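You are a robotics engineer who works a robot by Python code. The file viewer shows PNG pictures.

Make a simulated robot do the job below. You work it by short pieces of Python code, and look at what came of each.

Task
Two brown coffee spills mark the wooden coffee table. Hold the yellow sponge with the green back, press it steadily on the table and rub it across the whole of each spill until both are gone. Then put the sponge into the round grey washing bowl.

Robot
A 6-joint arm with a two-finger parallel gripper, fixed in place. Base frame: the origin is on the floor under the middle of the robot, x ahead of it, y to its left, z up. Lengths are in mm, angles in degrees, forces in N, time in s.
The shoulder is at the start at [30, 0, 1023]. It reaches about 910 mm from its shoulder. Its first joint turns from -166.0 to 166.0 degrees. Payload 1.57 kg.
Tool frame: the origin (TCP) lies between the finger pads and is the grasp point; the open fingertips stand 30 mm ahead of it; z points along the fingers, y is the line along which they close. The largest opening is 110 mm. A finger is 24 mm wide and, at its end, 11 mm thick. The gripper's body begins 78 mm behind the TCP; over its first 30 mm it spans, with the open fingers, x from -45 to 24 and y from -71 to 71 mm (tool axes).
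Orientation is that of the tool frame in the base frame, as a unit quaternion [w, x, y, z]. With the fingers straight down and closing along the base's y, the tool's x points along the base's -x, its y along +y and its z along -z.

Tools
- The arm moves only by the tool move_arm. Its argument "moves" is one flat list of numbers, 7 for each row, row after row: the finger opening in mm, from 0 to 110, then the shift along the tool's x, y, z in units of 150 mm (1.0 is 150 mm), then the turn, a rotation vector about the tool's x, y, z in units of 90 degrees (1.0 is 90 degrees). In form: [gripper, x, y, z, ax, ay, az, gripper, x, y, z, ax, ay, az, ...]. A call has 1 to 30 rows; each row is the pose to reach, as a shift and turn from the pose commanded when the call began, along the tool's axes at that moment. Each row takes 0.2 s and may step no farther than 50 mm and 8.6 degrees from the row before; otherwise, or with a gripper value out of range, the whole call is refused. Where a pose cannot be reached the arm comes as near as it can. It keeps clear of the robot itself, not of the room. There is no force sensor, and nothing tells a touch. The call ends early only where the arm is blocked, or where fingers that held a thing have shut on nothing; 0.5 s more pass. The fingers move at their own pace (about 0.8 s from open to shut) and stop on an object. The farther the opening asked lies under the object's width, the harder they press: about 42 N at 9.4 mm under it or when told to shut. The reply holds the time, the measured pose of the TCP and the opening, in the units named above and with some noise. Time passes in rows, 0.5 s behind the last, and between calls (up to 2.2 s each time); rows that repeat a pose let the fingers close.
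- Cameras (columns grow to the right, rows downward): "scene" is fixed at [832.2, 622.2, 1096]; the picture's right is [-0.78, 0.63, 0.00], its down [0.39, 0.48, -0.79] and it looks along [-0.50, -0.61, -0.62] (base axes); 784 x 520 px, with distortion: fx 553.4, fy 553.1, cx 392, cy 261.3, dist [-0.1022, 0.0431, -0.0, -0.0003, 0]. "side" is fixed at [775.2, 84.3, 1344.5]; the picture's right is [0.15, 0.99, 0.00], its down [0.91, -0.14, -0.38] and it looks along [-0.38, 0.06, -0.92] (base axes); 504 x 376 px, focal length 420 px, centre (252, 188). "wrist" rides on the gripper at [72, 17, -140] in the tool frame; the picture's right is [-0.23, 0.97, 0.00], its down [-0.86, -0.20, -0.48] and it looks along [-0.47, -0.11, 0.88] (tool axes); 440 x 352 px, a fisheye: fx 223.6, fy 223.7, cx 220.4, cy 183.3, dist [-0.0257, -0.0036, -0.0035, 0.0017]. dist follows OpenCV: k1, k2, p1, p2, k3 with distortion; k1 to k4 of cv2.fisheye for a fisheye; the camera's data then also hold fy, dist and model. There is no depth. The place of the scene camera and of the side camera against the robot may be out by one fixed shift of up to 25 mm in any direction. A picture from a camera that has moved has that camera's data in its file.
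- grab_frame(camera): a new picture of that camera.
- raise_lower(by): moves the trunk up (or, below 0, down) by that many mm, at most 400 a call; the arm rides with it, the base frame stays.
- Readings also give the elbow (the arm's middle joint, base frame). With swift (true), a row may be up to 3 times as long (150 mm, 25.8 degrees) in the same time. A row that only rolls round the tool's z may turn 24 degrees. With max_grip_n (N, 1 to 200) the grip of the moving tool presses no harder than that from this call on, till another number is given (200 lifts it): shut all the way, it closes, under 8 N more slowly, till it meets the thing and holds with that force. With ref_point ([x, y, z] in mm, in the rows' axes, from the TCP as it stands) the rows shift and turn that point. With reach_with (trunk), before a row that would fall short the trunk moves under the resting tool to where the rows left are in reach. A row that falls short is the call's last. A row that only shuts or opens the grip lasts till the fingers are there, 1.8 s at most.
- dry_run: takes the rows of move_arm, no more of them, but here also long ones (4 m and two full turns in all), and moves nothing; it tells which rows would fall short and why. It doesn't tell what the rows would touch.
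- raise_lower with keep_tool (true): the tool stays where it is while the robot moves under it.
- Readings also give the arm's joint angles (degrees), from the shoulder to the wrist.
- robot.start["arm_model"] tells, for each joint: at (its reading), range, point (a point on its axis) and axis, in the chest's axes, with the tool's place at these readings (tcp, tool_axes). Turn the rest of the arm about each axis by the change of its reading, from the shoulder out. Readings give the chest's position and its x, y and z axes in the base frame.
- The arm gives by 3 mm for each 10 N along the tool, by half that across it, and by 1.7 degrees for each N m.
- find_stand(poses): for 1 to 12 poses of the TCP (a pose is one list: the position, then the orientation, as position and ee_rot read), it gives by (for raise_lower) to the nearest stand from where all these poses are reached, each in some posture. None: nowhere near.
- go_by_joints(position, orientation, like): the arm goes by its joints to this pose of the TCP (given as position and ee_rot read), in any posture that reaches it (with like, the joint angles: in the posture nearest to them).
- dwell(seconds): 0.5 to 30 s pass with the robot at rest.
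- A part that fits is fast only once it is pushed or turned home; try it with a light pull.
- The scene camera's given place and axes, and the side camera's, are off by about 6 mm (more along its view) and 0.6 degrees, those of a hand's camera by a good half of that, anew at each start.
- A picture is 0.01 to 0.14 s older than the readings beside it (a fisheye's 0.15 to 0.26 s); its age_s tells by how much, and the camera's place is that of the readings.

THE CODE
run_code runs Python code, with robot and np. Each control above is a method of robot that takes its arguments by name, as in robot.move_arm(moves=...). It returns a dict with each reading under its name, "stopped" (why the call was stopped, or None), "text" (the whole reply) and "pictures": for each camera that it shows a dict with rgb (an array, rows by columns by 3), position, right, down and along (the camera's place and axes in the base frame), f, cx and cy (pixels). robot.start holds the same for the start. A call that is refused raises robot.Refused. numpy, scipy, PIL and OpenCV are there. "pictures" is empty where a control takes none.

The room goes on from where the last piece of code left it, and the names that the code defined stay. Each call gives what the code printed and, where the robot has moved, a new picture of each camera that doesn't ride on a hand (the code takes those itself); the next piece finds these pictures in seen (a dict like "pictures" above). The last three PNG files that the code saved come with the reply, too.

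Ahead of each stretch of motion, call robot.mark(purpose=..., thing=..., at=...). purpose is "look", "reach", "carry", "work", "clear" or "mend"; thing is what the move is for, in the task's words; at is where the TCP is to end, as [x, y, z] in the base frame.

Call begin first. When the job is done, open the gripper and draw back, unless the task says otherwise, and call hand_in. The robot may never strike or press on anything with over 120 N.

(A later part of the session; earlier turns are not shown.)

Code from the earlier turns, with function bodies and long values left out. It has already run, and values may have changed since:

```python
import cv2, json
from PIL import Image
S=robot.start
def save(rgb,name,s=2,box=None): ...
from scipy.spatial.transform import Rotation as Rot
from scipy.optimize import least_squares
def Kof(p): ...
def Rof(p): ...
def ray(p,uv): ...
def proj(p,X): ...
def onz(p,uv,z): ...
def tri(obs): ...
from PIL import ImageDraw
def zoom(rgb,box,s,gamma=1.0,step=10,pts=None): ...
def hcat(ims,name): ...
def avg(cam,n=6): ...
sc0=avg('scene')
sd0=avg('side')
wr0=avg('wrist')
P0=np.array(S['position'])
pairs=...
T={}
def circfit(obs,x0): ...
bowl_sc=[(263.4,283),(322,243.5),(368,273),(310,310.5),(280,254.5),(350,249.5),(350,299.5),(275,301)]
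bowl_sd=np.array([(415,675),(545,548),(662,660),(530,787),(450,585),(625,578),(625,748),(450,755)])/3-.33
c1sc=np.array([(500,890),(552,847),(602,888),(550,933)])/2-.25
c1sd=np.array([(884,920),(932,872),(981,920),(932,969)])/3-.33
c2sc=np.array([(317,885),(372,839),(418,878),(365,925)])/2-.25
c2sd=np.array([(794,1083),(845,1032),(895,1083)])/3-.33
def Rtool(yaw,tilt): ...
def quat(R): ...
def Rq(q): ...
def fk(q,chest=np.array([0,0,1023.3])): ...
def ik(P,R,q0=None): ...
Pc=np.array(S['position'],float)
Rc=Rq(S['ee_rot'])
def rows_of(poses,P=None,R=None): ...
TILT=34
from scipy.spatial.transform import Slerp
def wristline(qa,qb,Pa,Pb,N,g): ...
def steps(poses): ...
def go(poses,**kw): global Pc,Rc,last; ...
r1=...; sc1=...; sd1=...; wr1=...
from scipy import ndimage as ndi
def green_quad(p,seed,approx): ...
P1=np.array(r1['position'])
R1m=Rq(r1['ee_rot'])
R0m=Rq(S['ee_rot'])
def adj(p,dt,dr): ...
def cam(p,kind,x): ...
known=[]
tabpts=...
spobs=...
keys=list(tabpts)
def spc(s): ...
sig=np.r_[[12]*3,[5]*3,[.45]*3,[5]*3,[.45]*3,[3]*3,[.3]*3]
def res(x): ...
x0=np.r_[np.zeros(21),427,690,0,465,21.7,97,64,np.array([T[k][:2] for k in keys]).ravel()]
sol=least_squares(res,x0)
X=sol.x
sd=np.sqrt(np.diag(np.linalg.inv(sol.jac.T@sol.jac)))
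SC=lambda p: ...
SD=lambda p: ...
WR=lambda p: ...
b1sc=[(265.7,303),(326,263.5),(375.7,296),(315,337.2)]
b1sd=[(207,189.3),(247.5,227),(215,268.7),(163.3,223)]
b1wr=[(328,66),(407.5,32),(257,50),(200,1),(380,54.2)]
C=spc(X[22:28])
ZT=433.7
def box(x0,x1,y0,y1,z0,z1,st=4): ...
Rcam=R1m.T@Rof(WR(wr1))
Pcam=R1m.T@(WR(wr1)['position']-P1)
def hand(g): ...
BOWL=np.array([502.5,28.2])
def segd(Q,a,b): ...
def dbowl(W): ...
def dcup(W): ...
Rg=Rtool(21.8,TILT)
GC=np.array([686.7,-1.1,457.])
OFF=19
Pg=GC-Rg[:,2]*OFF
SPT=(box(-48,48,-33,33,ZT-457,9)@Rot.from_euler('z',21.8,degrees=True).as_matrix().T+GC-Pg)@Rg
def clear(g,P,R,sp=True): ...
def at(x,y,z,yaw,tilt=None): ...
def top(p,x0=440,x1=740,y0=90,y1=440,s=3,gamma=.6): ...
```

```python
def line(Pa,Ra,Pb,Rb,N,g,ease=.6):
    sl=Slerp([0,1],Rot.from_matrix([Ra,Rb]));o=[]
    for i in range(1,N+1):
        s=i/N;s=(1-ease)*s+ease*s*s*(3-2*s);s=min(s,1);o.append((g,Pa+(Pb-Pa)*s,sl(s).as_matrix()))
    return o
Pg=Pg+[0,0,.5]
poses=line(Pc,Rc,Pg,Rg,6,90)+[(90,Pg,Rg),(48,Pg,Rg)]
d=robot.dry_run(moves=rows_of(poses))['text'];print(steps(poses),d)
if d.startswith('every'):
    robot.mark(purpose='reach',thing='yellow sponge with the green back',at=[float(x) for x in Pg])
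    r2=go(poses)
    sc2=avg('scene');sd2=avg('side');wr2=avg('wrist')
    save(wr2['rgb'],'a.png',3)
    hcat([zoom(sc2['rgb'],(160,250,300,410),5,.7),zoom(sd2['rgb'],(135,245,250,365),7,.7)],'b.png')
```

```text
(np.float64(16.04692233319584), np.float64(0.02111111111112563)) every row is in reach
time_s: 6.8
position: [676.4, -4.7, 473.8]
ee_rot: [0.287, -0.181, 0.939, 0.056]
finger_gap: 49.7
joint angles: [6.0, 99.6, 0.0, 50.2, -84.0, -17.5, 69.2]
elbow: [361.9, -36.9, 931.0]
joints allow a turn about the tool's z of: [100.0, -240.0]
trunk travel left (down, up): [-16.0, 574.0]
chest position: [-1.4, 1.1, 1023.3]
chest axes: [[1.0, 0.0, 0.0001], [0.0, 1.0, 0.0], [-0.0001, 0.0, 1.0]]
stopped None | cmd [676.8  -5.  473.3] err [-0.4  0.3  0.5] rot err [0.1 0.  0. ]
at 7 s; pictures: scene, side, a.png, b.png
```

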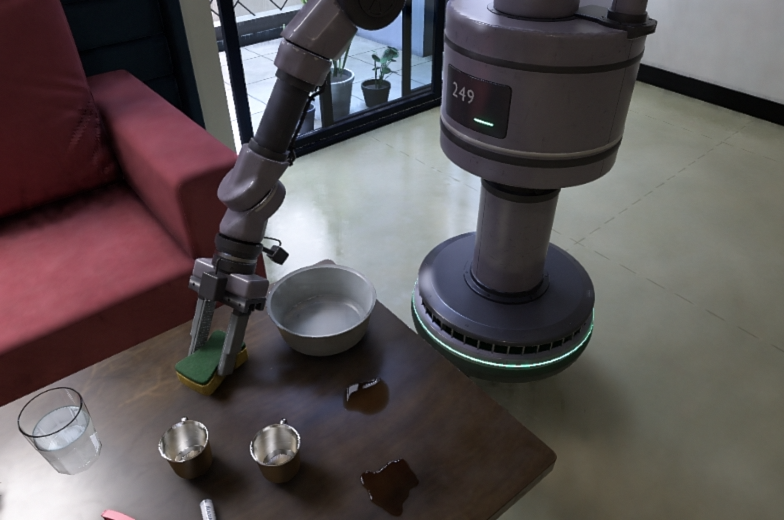

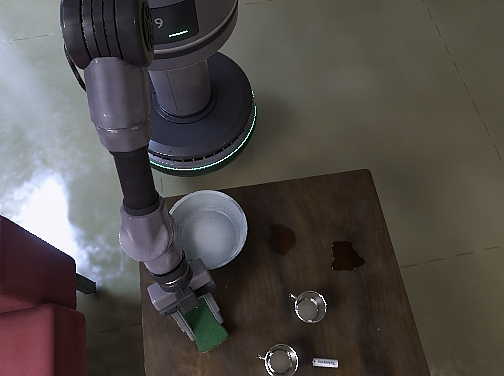

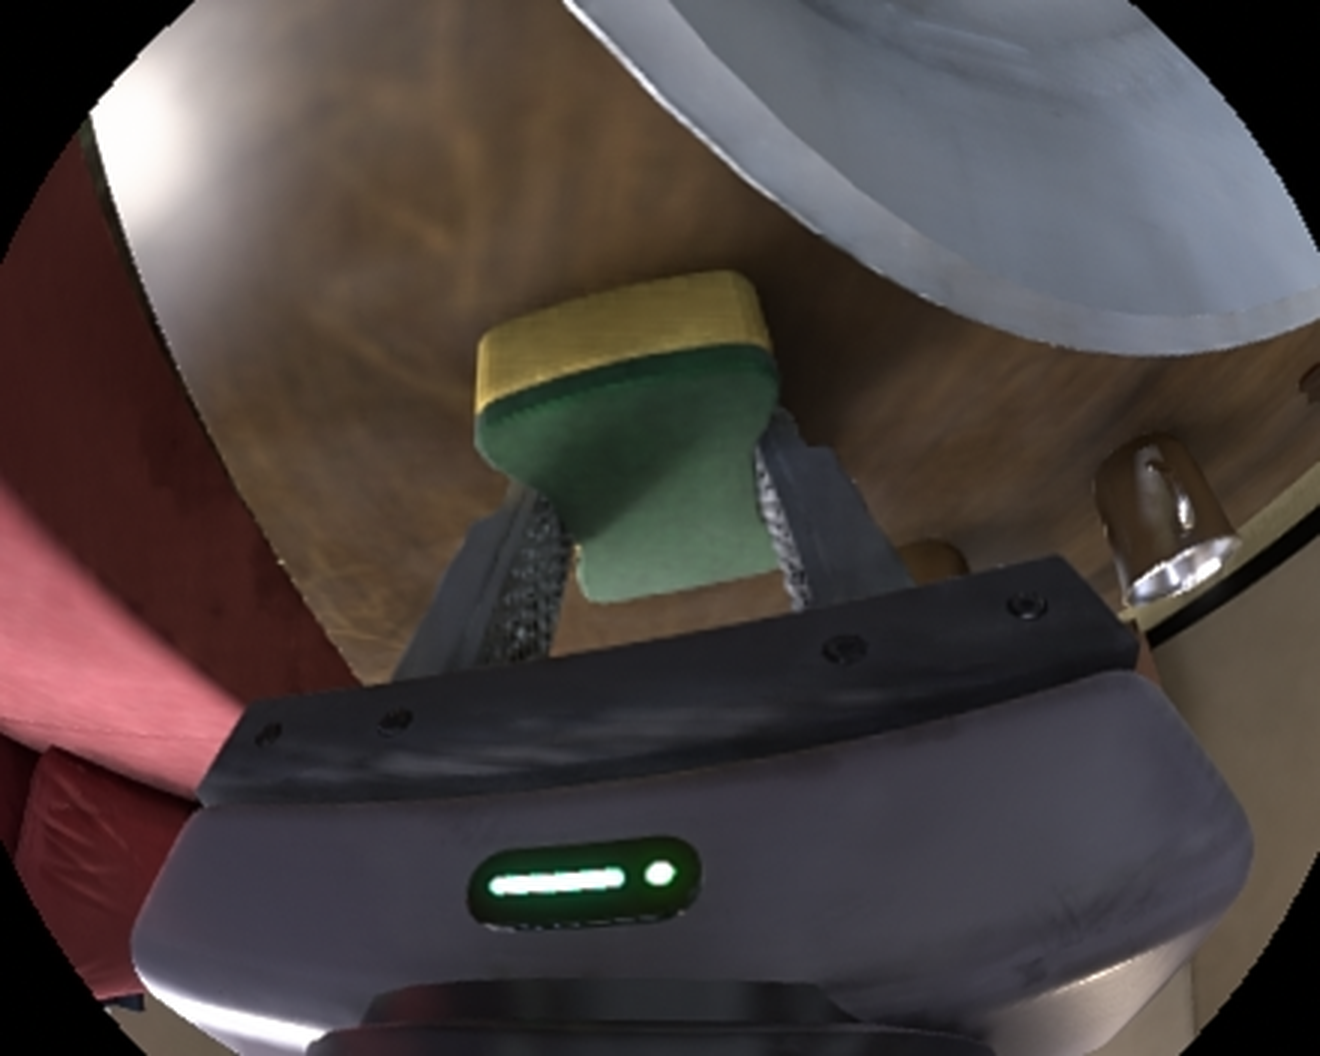

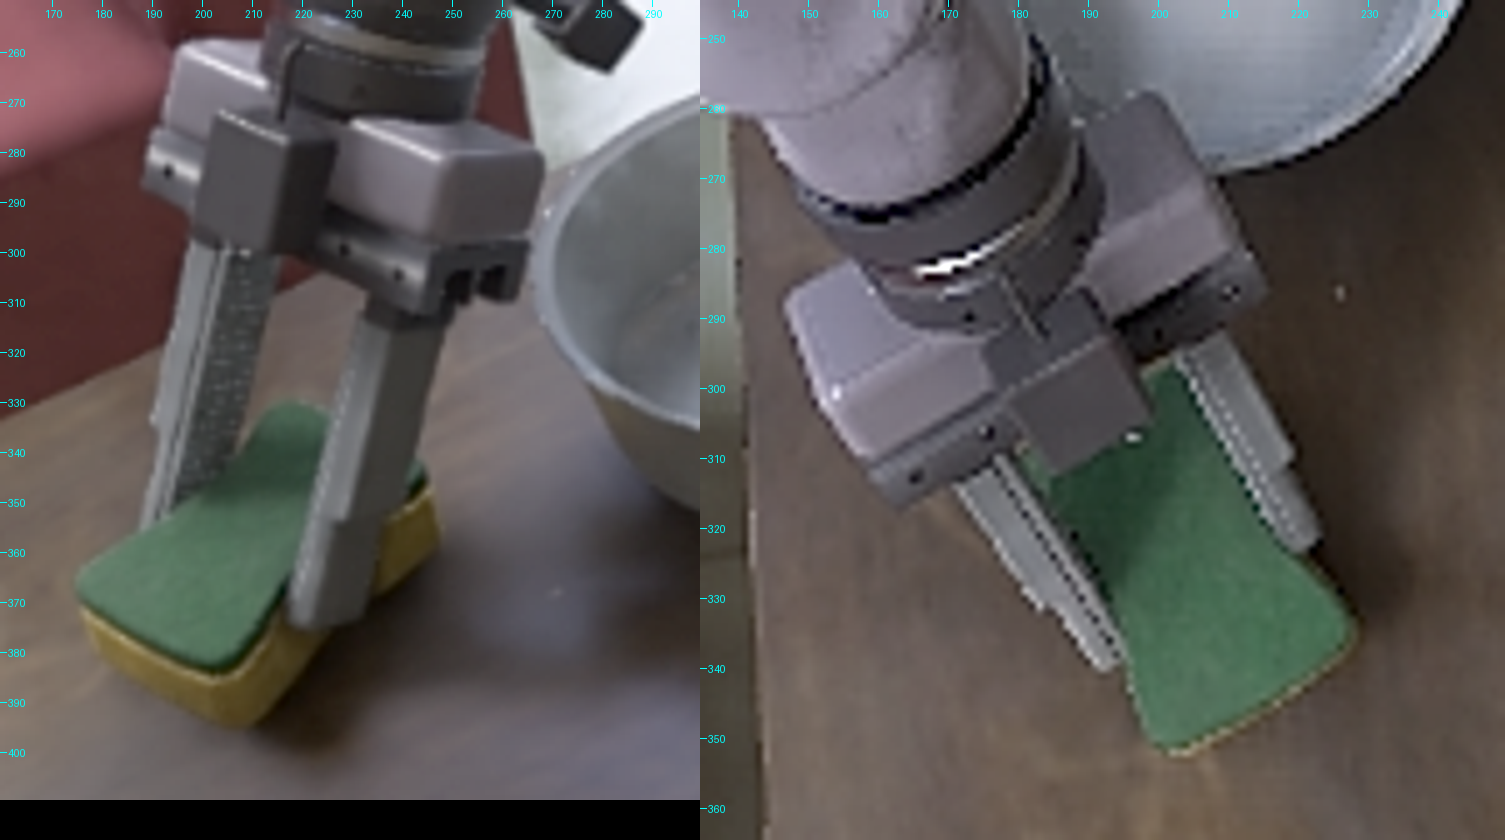

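```python
ps=np.array([robot.grab_frame(camera='wrist')['pictures']['wrist']['position'] for _ in range(6)]);print(ps)
print(robot.grab_frame(camera='wrist').keys())
from scipy.interpolate import CubicSpline,PchipInterpolator
def uv2(u,v,yaw):
    c,s=np.cos(np.radians(yaw)),np.sin(np.radians(yaw));return c*u-s*v,s*u+c*v
Z0=457.5
def curve(W,N,g,ease=.6):
    W=np.array(W,float);t=np.r_[0,np.cumsum(np.linalg.norm(np.diff(W[:,:3],axis=0),axis=1))];t/=t[-1]
    f=PchipInterpolator(t,W);o=[]
    for i in range(1,N+1):
        s=i/N;s=(1-ease)*s+ease*s*s*(3-2*s);o.append((g,*at(*f(s))))
    return o
def check(poses,q=None,sp=True,every=1):
    q=np.array(last['joint angles']) if q is None else q
    for i,(g,p,r) in enumerate(poses):
        q,e=ik(p,r,q)
        if i%every==0 or i==len(poses)-1: print(p+r[:,2]*OFF,q,e,clear(g+4,p,r,sp))
    print(steps(poses))
    return q
G=36
xs,ys=uv2(671,-68,30);print(xs,ys)
carry=curve([(686.7,-1.1,Z0,21.8),(678,8,505,21.8),(655,70,540,22),(630,180,546,25),(617,255,532,29),(xs,ys,495,30),(xs,ys,Z0+10,30)],18,G)
q=check(carry)
st=[(G,*at(*uv2(671,v,30),Z0-4,30)) for v in [-68,-45,-22,0,24]]
check(st,q)
print(robot.dry_run(moves=rows_of(carry+st))['text'])
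```

```text
[[542.6 -39.3 548.8]
 [542.6 -39.3 548.8]
 [542.6 -39.3 548.8]
 [542.6 -39.3 548.8]
 [542.6 -39.3 548.8]
 [542.6 -39.3 548.8]]
dict_keys(['stopped', 'text', 'taken', 'pictures'])
615.1030459393584 276.6102725426581
[685.2  -0.5 469.6] [  6.   96.9   0.   54.1 -79.1 -17.6  64. ] 0.0 {'fing': (43, 106), 'body': (37, 147), 'cam': (47, 240), 'sp': (43, 78)}
[682.9   1.8 484.9] [  5.8  93.5   0.   58.9 -73.6 -17.8  58.6] 0.0 {'fing': (48, 106), 'body': (52, 154), 'cam': (62, 243), 'sp': (36, 77)}
[679.4   6.2 500.5] [  5.4  90.1   0.   63.7 -67.9 -18.   53.3] 0.0 {'fing': (54, 106), 'body': (68, 161), 'cam': (77, 247), 'sp': (32, 76)}
[674.3  14.6 514.1] [  4.5  87.1   0.   68.2 -61.5 -18.2  47.5] 0.0 {'fing': (57, 106), 'body': (82, 165), 'cam': (91, 249), 'sp': (27, 73)}
[667.   33.1 527.5] [  2.5  84.    0.   73.2 -52.5 -18.4  40.2] 0.0 {'fing': (61, 104), 'body': (95, 166), 'cam': (109, 246), 'sp': (22, 68)}
[658.7  57.9 537.6] [ -0.4  81.6   0.   77.3 -43.  -18.7  33.1] 0.0 {'fing': (66, 93), 'body': (105, 165), 'cam': (127, 240), 'sp': (25, 67)}
[651.6  82.2 541.3] [ -3.2  80.5   0.   79.6 -35.3 -18.9  27.8] 0.0 {'fing': (71, 76), 'body': (109, 163), 'cam': (132, 234), 'sp': (30, 55)}
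[645.  108.3 543.5] [ -6.2  79.8   0.   81.  -29.2 -19.   23.9] 0.0 {'fing': (75, 61), 'body': (111, 162), 'cam': (127, 228), 'sp': (34, 36)}
[638.9 135.8 545. ] [ -9.3  79.4   0.   81.8 -24.3 -18.9  21. ] 0.0 {'fing': (81, 53), 'body': (113, 161), 'cam': (125, 224), 'sp': (40, 31)}
[633.3 163.4 545.9] [-12.4  79.3   0.   81.8 -20.4 -18.5  18.8] 0.0 {'fing': (90, 52), 'body': (115, 158), 'cam': (123, 221), 'sp': (50, 32)}
[628.  190.5 545.7] [-15.3  79.5   0.   81.3 -17.2 -17.8  17.1] 0.0 {'fing': (101, 46), 'body': (116, 154), 'cam': (124, 218), 'sp': (64, 31)}
[622.7 218.5 542.5] [-18.2  80.3   0.   79.8 -15.3 -16.9  16. ] 0.0 {'fing': (115, 43), 'body': (117, 147), 'cam': (126, 214), 'sp': (81, 28)}
[618.6 242.9 536.7] [-20.7  81.6   0.   77.6 -14.5 -15.8  15.5] 0.0 {'fing': (127, 41), 'body': (119, 137), 'cam': (129, 211), 'sp': (99, 22)}
[616.5 259.7 528.7] [-22.3  83.3   0.   75.1 -14.1 -14.8  15.3] 0.0 {'fing': (135, 39), 'body': (119, 127), 'cam': (130, 207), 'sp': (112, 18)}
[615.4 272.6 510.5] [-23.5  86.8   0.   70.7 -14.  -13.7  15.3] 0.0 {'fing': (136, 34), 'body': (113, 111), 'cam': (123, 199), 'sp': (123, 24)}
[615.1 276.6 492.7] [-23.9  90.    0.   66.9 -14.5 -13.   15.6] 0.0 {'fing': (130, 32), 'body': (104, 97), 'cam': (114, 191), 'sp': (126, 27)}
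[615.1 276.6 478.5] [-23.9  92.6   0.   63.9 -15.2 -12.5  16.2] 0.0 {'fing': (124, 32), 'body': (96, 86), 'cam': (106, 184), 'sp': (126, 27)}
[615.1 276.6 467.5] [-23.9  94.6   0.   61.4 -16.1 -12.   16.8] 0.0 {'fing': (119, 32), 'body': (90, 77), 'cam': (100, 179), 'sp': (128, 27)}
(np.float64(28.46441509736534), np.float64(1.4844038164231146))
[615.1 276.6 453.5] [-23.9  97.3   0.   58.  -17.7 -11.3  18. ] 0.0 {'fing': (115, 32), 'body': (83, 67), 'cam': (94, 173), 'sp': (131, 27)}
[603.6 296.5 453.5] [-26.6  97.1   0.   58.7  -8.4 -11.4  11.2] 0.0 {'fing': (130, 54), 'body': (96, 75), 'cam': (115, 185), 'sp': (145, 50)}
[592.1 316.4 453.5] [-29.2  97.    0.   59.    0.2 -11.5   4.8] 0.0 {'fing': (145, 76), 'body': (109, 85), 'cam': (136, 198), 'sp': (160, 73)}
[581.1 335.5 453.5] [-31.7  97.    0.   58.9   8.4 -11.5  -1.1] 0.0 {'fing': (162, 97), 'body': (124, 98), 'cam': (156, 212), 'sp': (175, 95)}
[569.1 356.3 453.5] [-34.5  97.2   0.   58.4  17.6 -11.4  -8. ] 0.0 {'fing': (180, 120), 'body': (142, 115), 'cam': (179, 228), 'sp': (193, 119)}
(np.float64(285.3301988252093), np.float64(8.199999999999996))
every row is in reach
at 7 s; pictures: scene, side
```

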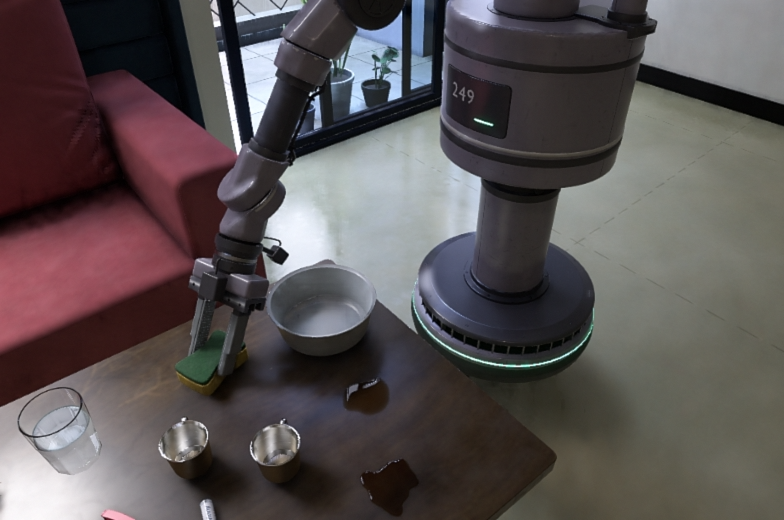

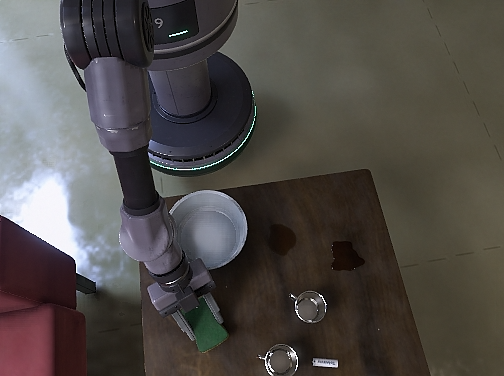

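```python
carry=curve([(686.7,-1.1,Z0,21.8),(680,8,505,21.8),(657,70,542,22),(628,180,549,25),(615,257,536,29),(xs,ys,497,30),(xs,ys,Z0+10,30)],17,G)
robot.mark(purpose='carry',thing='sponge to the far coffee spill',at=[float(x) for x in carry[-1][1]])
r3=go(carry)
sc3=avg('scene');sd3=avg('side');wr3=avg('wrist')
hcat([zoom(wr2['rgb'],(130,60,320,230),4,.7),zoom(wr3['rgb'],(130,60,320,230),4,.7)],'a.png')
hcat([zoom(sc3['rgb'],(240,330,450,520),5,.7)],'b.png')
```

```text
time_s: 10.6
position: [605.4, 270.8, 482.7]
ee_rot: [0.282, -0.249, 0.923, 0.075]
finger_gap: 37.9
joint angles: [-23.9, 94.5, 0.0, 61.7, -16.4, -12.3, 17.0]
elbow: [341.8, 138.2, 959.7]
joints allow a turn about the tool's z of: [160.0, -190.0]
trunk travel left (down, up): [-16.0, 574.0]
chest position: [-1.3, 1.1, 1023.3]
chest axes: [[1.0, 0.0, 0.0], [0.0, 1.0, 0.0], [0.0, 0.0, 1.0]]
stopped None | cmd [605.9 271.3 483.3] err [-0.5 -0.5 -0.6] rot err [-0.1 -0.   0.2]
at 11 s; pictures: scene, side, a.png, b.png
```

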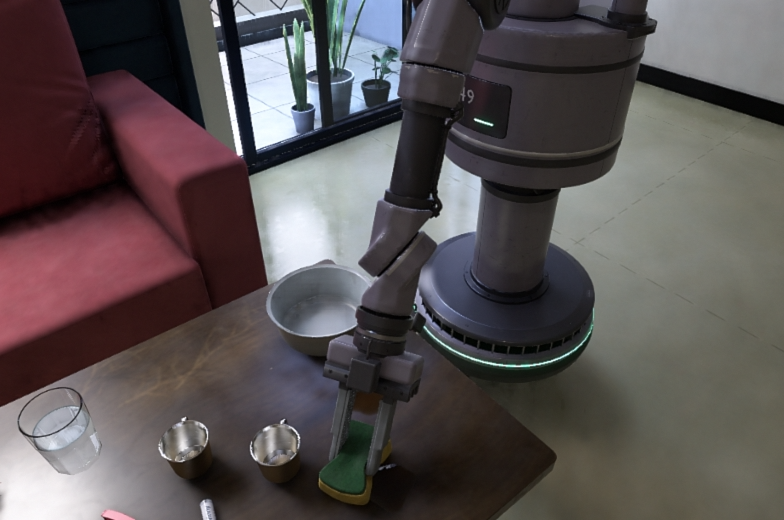

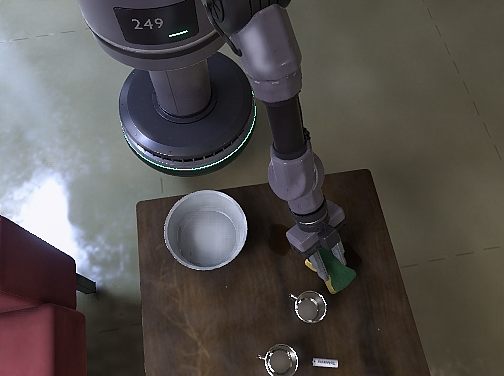

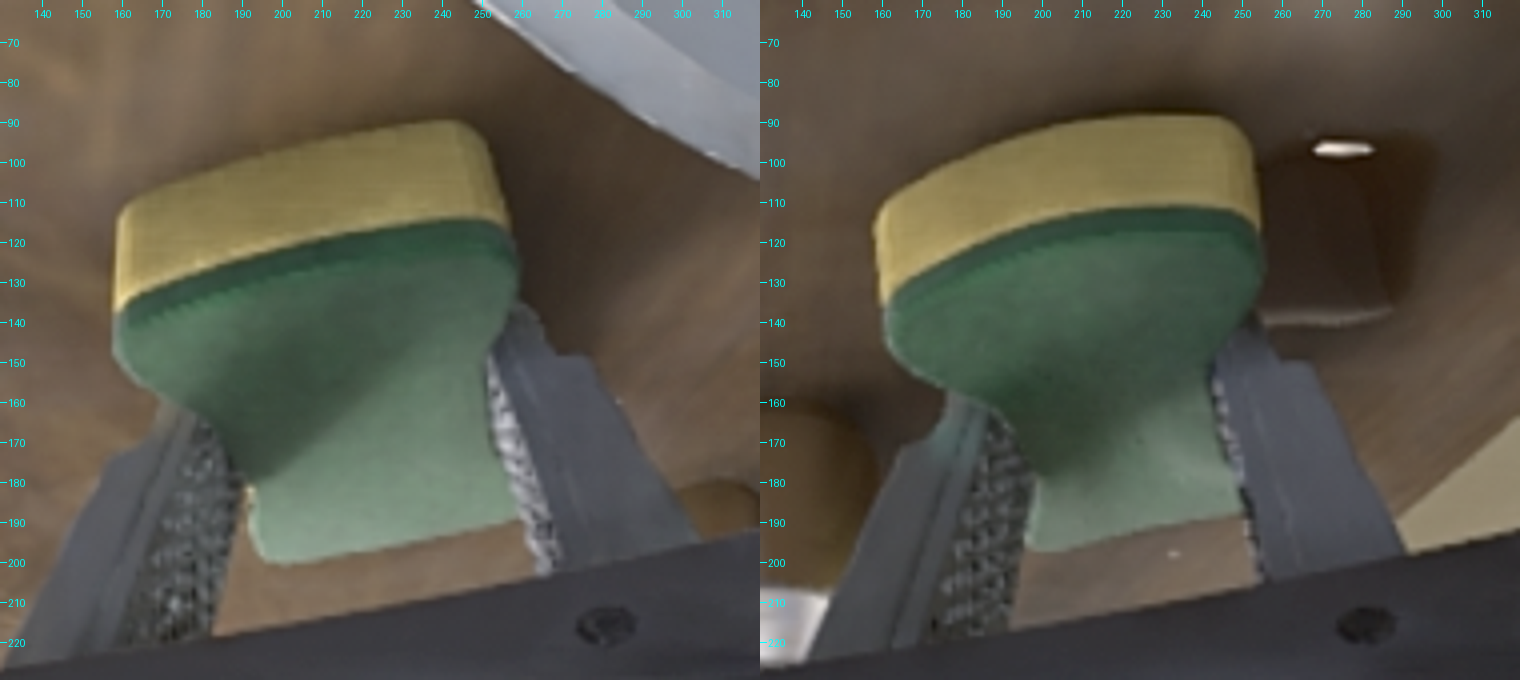

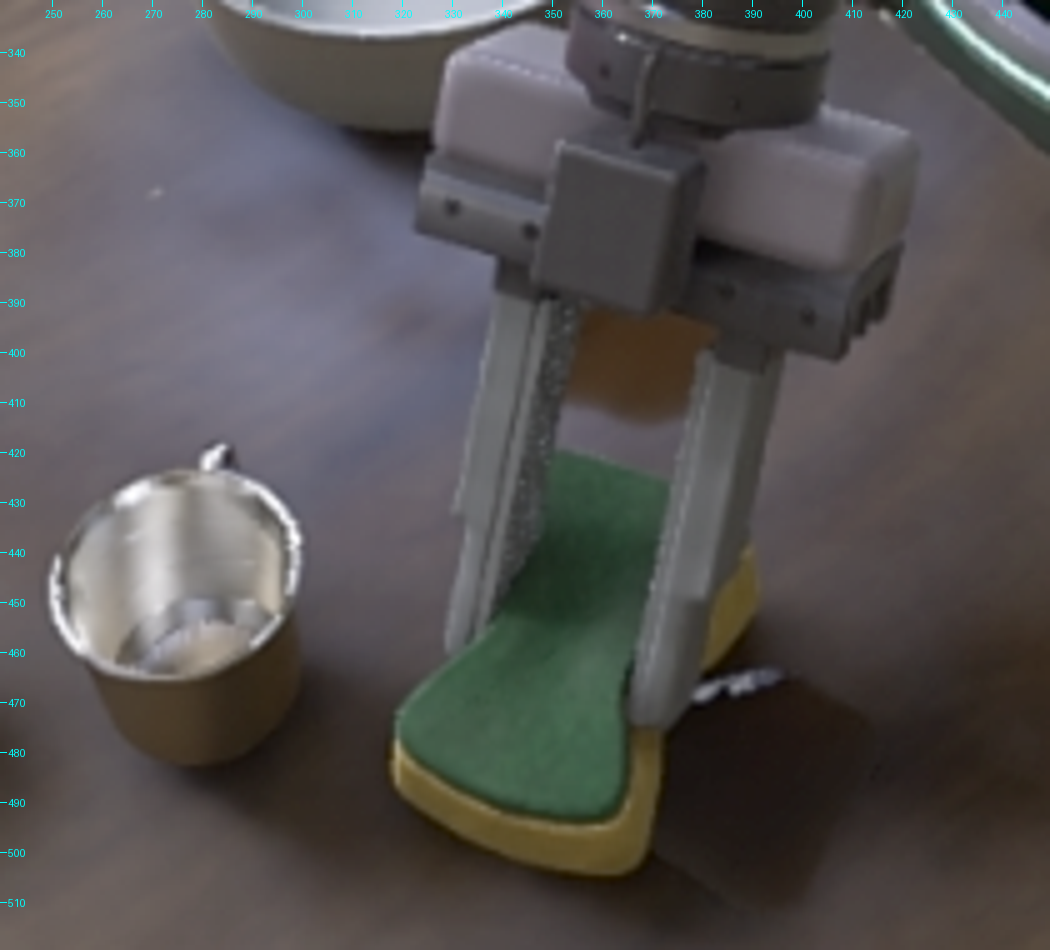

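```python
ZP=Z0-4
def seg(a,b,N,ease=.6):
    a=np.array(a,float);b=np.array(b,float);o=[]
    for i in range(1,N+1):
        s=i/N;s=(1-ease)*s+ease*s*s*(3-2*s);o.append((G,*at(*(a+(b-a)*s))))
    return o
def w2(u,v,z): return (*uv2(u,v,30),z,30)
poses=seg(w2(671,-68,Z0+10),w2(671,-68,ZP),3)+seg(w2(671,-68,ZP),w2(671,26,ZP),8)
robot.mark(purpose='work',thing='far coffee spill',at=[float(x) for x in poses[-1][1]])
r4=go(poses)
def look():
    global sc,sd,wr
    sc=avg('scene');sd=avg('side');wr=avg('wrist')
look();wr4=wr
hcat([zoom(wr3['rgb'],(130,60,320,230),4,.7),zoom(wr['rgb'],(60,60,320,230),4,.7)],'a.png')
hcat([zoom(sc['rgb'],(300,360,500,520),6,.6)],'b.png')
```

```text
time_s: 13.3
position: [558.2, 351.8, 471.5]
ee_rot: [0.285, -0.248, 0.923, 0.074]
finger_gap: 38.0
joint angles: [-34.7, 96.7, 0.0, 59.2, 18.2, -12.0, -8.3]
elbow: [306.2, 188.7, 947.5]
joints allow a turn about the tool's z of: [180.0, -170.0]
trunk travel left (down, up): [-16.0, 574.0]
chest position: [-1.4, 0.9, 1023.3]
chest axes: [[1.0, 0.0, 0.0001], [0.0, 1.0, 0.0003], [-0.0001, -0.0003, 1.0]]
stopped None | cmd [558.9 352.7 469.3] err [-0.7 -0.9  2.2] rot err [-0.1 -0.3 -0. ]
at 13 s; pictures: scene, side, a.png, b.png
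```

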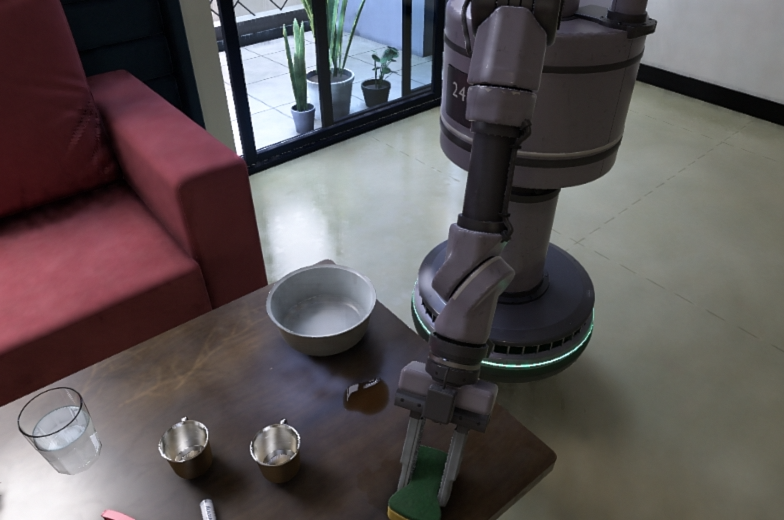

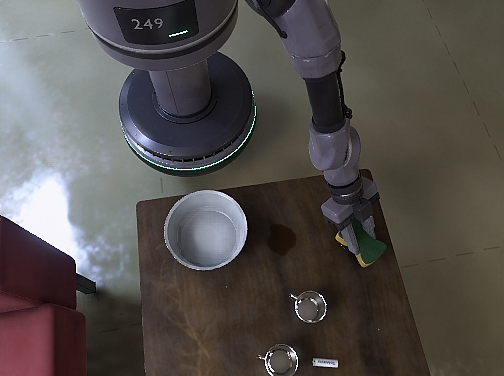

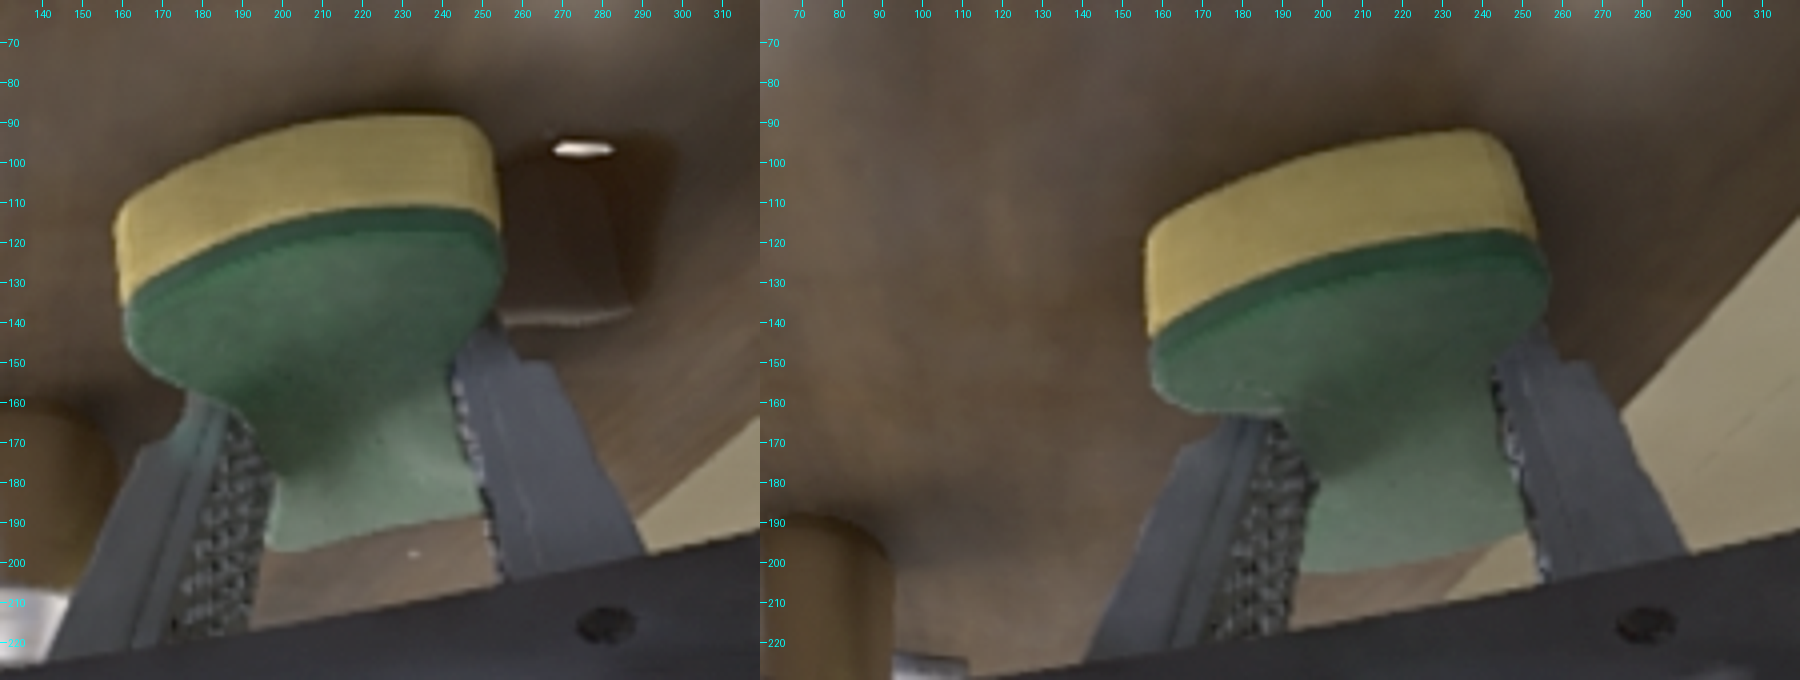

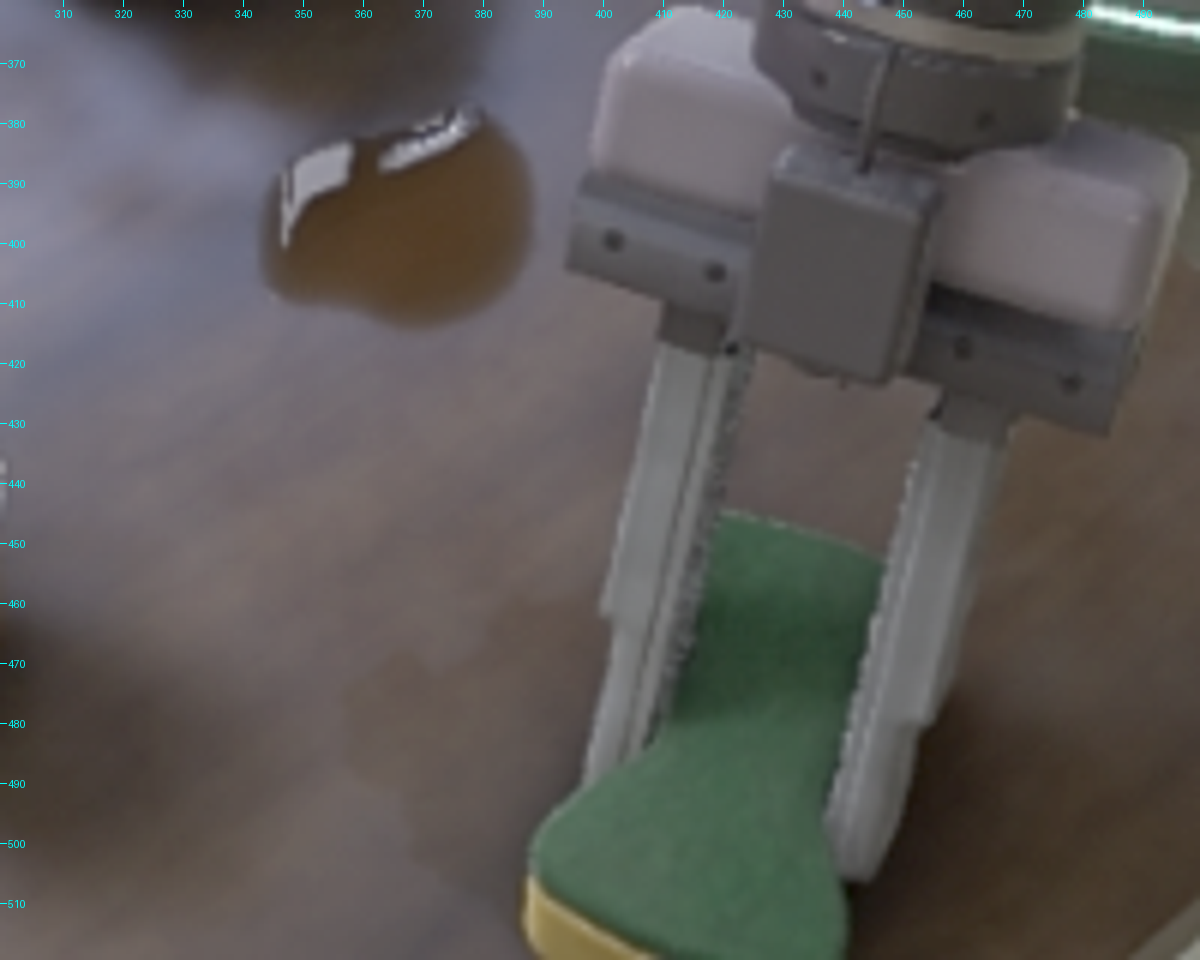

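```python
sc4,sd4=sc,sd
poses=seg(w2(671,26,ZP),w2(671,-72,ZP),7)+seg(w2(671,-72,ZP),w2(676,26,ZP),7)+seg(w2(676,26,ZP),w2(664,-72,ZP),7)
robot.mark(purpose='work',thing='far coffee spill',at=[float(x) for x in poses[-1][1]])
r5=go(poses)
look();sc5,sd5,wr5=sc,sd,wr
hcat([zoom(wr3['rgb'],(130,60,340,230),4,.6),zoom(wr['rgb'],(130,60,340,230),4,.6)],'a.png')
hcat([zoom(sc['rgb'],(300,360,500,520),6,.5)],'b.png')
```

```text
time_s: 17.9
position: [601.8, 266.8, 471.5]
ee_rot: [0.284, -0.25, 0.922, 0.079]
finger_gap: 38.0
joint angles: [-23.5, 96.3, 0.0, 60.7, -16.5, -13.5, 17.3]
elbow: [339.7, 133.1, 949.6]
joints allow a turn about the tool's z of: [160.0, -190.0]
trunk travel left (down, up): [-16.0, 574.0]
chest position: [-1.6, 1.1, 1023.3]
chest axes: [[1.0, 0.0, 0.0004], [0.0, 1.0, -0.0001], [-0.0004, 0.0001, 1.0]]
stopped None | cmd [601.8 264.3 469.3] err [-0.   2.5  2.2] rot err [ 0.3 -0.2  0.4]
at 18 s; pictures: scene, side, a.png, b.png
```

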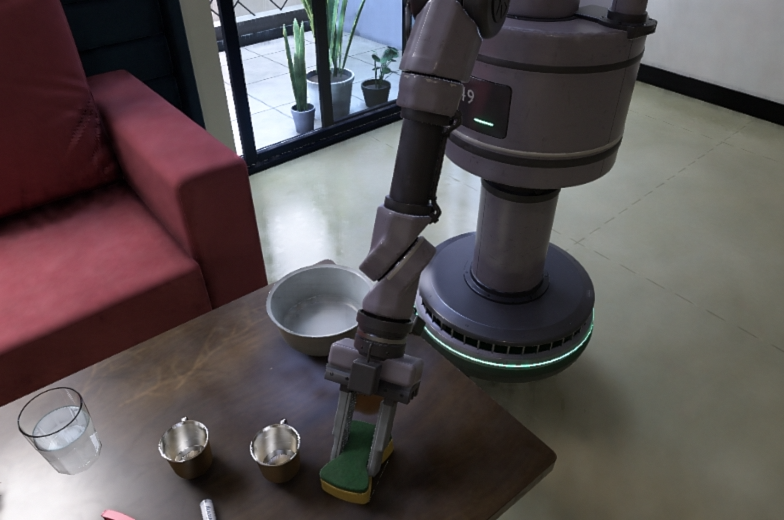

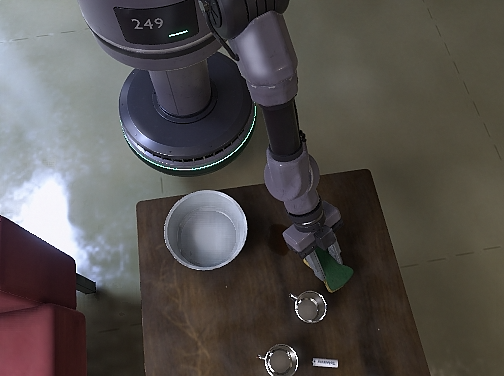

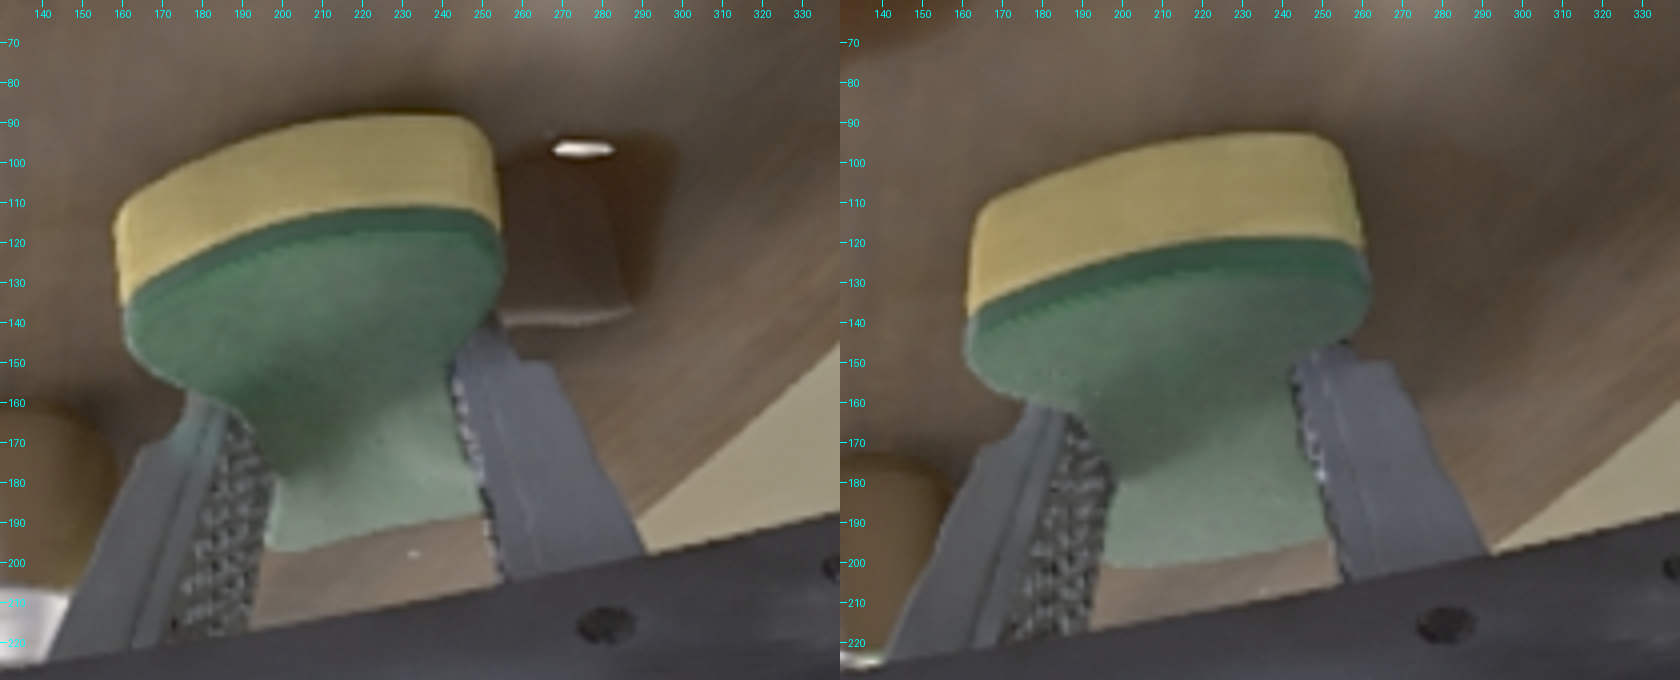

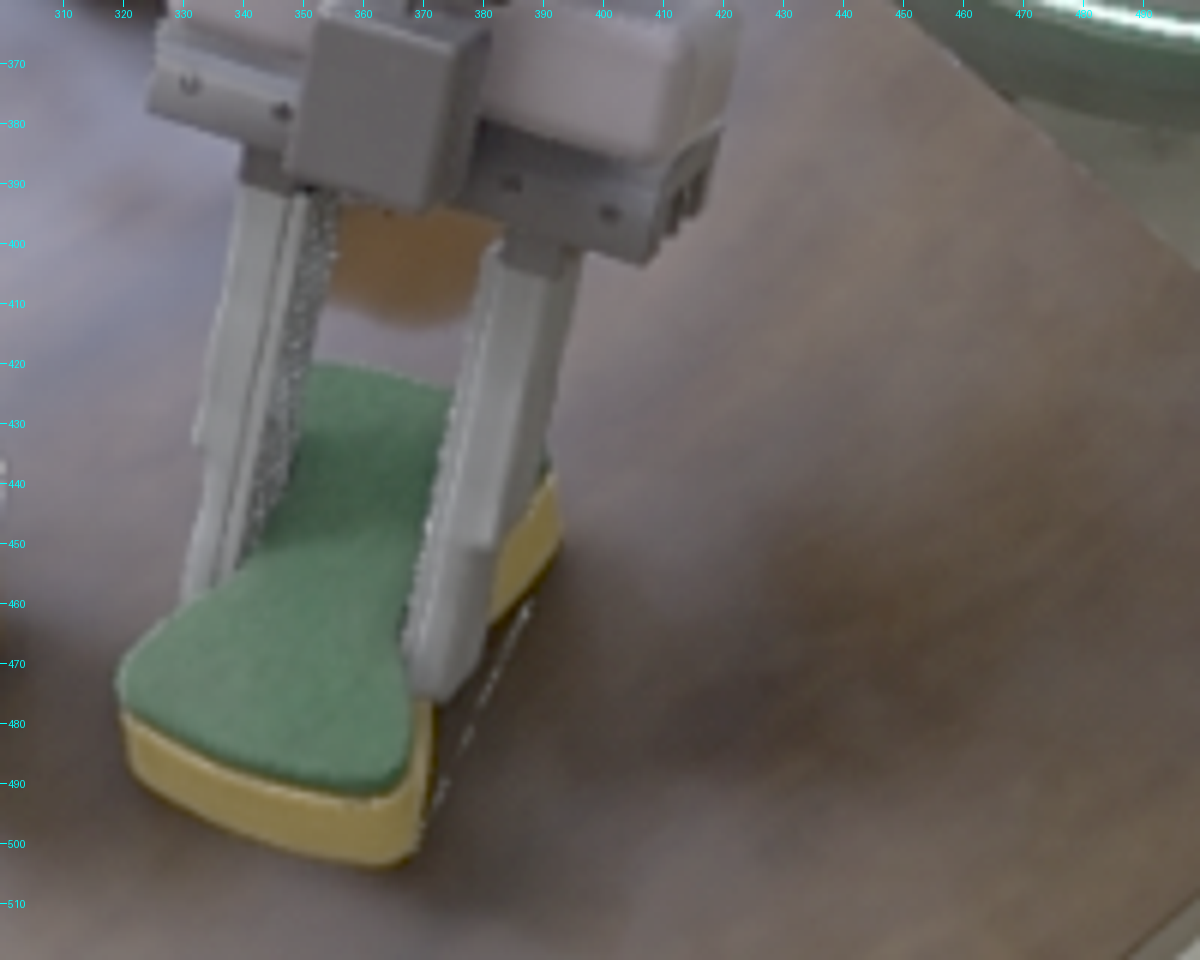

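```python
def favg(cam,n=12):
    ps=[robot.grab_frame(camera=cam)['pictures'][cam] for _ in range(n)]
    p=dict(ps[-1]); p['rgb']=np.mean([q['rgb'].astype(np.float32) for q in ps],0);return p
def rect(p,x0,x1,y0,y1,s):
    xs_=np.arange(x0,x1,1/s);ys_=np.arange(y0,y1,1/s);Y,Xx=np.meshgrid(ys_,xs_)
    uv=proj(p,np.c_[Xx.ravel(),Y.ravel(),np.full(Y.size,ZT)]).astype(np.float32).reshape(*Y.shape,2)
    return cv2.remap(p['rgb'].astype(np.float32),uv[...,0],uv[...,1],cv2.INTER_CUBIC)
def enh(a,lo=10,hi=90): return Image.fromarray((np.clip((a-lo)/(hi-lo),0,1)**.8*255).astype(np.uint8))
def chroma(a,lo=0,hi=.6,sg=2):
    a=ndi.gaussian_filter(np.maximum(a,0),(sg,sg,0));c=np.log((a[...,0]+3)/(a[...,2]+3));return Image.fromarray((np.clip((c-lo)/(hi-lo),0,1)*255).astype(np.uint8)).convert('RGB')
def grid(rows,name):
    W=max(sum(i.width for i in r) for r in rows);H=sum(max(i.height for i in r) for r in rows);o=Image.new('RGB',(W,H));y=0
    for r in rows:
        x=0
        for i in r:o.paste(i,(x,y));x+=i.width
        y+=max(i.height for i in r)
    o.save(name)
scf,wrf,sdf=favg('scene'),favg('wrist'),favg('side')
B2=(520,660,250,400,3)
A=[rect(p,*B2) for p in [SC(sc0),SC(sc4),SC(scf),WR(wrf)]]
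grid([[enh(a) for a in A],[chroma(a) for a in A[:3]]+[chroma(A[3],.2,.9)]],'a.png')
```

```text
at 18 s; pictures: a.png
```

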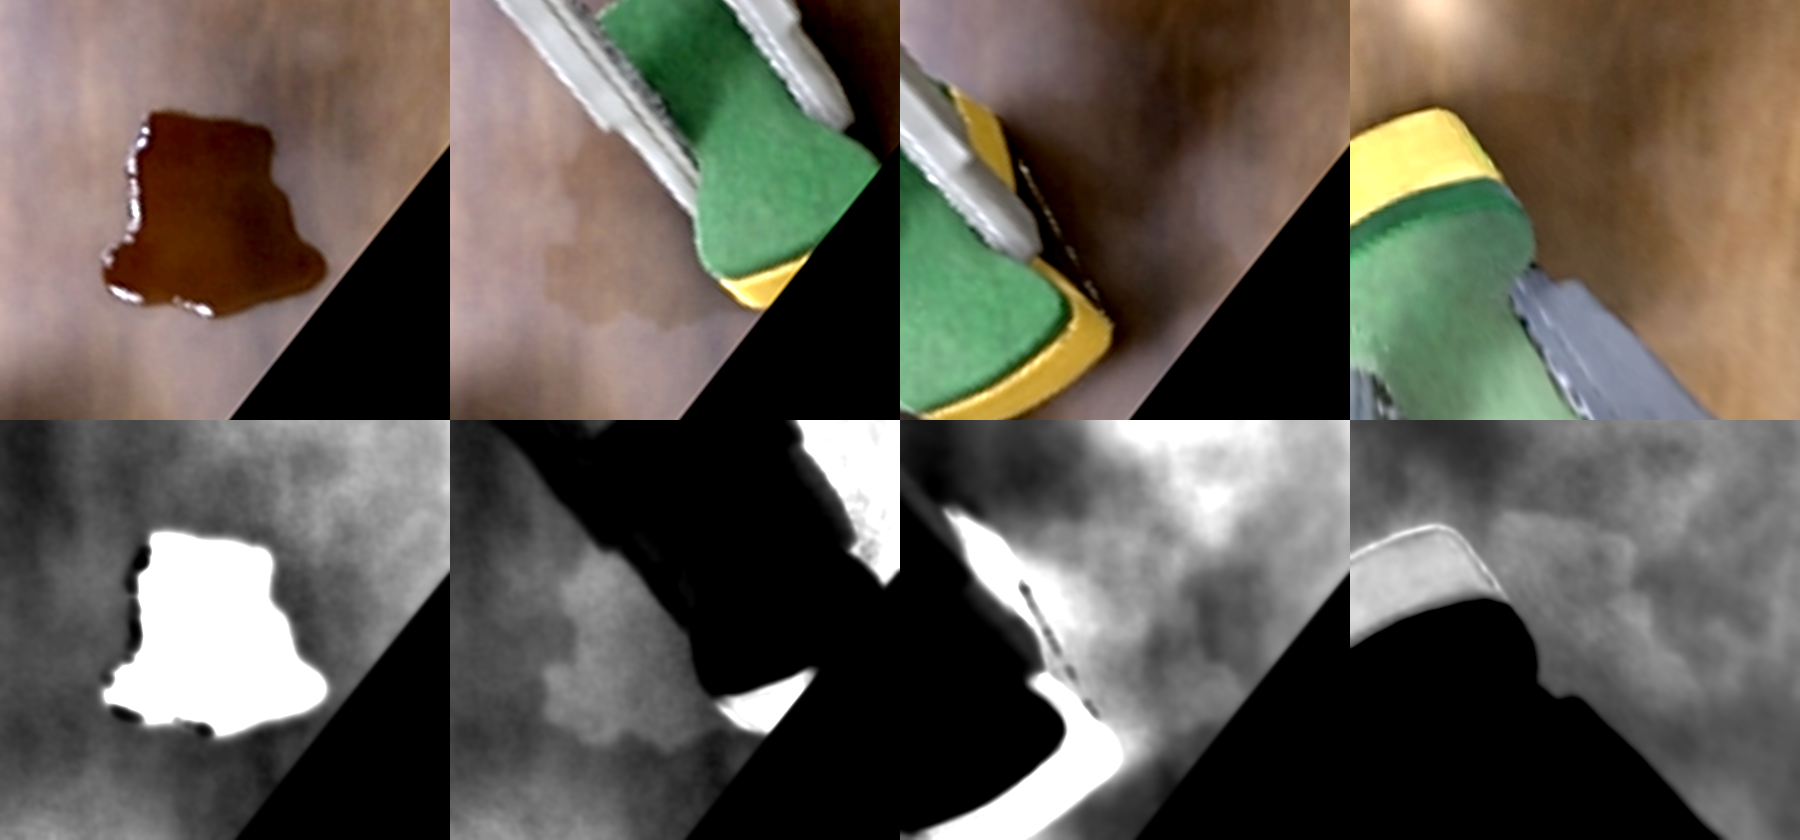

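```python
poses=seg(w2(664,-72,ZP),w2(674,40,ZP),8)+seg(w2(674,40,ZP),w2(664,-72,ZP),8)
print(robot.dry_run(moves=rows_of(poses))['text'])
robot.mark(purpose='work',thing='far coffee spill',at=[float(x) for x in poses[-1][1]])
r6=go(poses)
scf6,wrf6,sdf6=favg('scene'),favg('wrist'),favg('side')
A=[rect(p,*B2) for p in [SC(scf),SC(scf6),WR(wrf),WR(wrf6)]]
grid([[enh(a) for a in A],[chroma(a) for a in A[:2]]+[chroma(a,.3,.7) for a in A[2:]]],'a.png')
```

```text
every row is in reach
time_s: 21.5
position: [601.3, 265.6, 471.7]
ee_rot: [0.283, -0.25, 0.923, 0.079]
finger_gap: 38.0
joint angles: [-23.5, 96.2, 0.0, 60.8, -16.5, -13.5, 17.4]
elbow: [337.1, 132.7, 951.5]
joints allow a turn about the tool's z of: [160.0, -190.0]
trunk travel left (down, up): [-16.0, 574.0]
chest position: [-1.6, 1.1, 1023.3]
chest axes: [[1.0, 0.0, 0.0003], [0.0, 1.0, 0.0], [-0.0003, 0.0, 1.0]]
stopped None | cmd [601.8 264.3 469.3] err [-0.5  1.3  2.4] rot err [ 0.3 -0.   0.4]
at 22 s; pictures: scene, side, a.png
```

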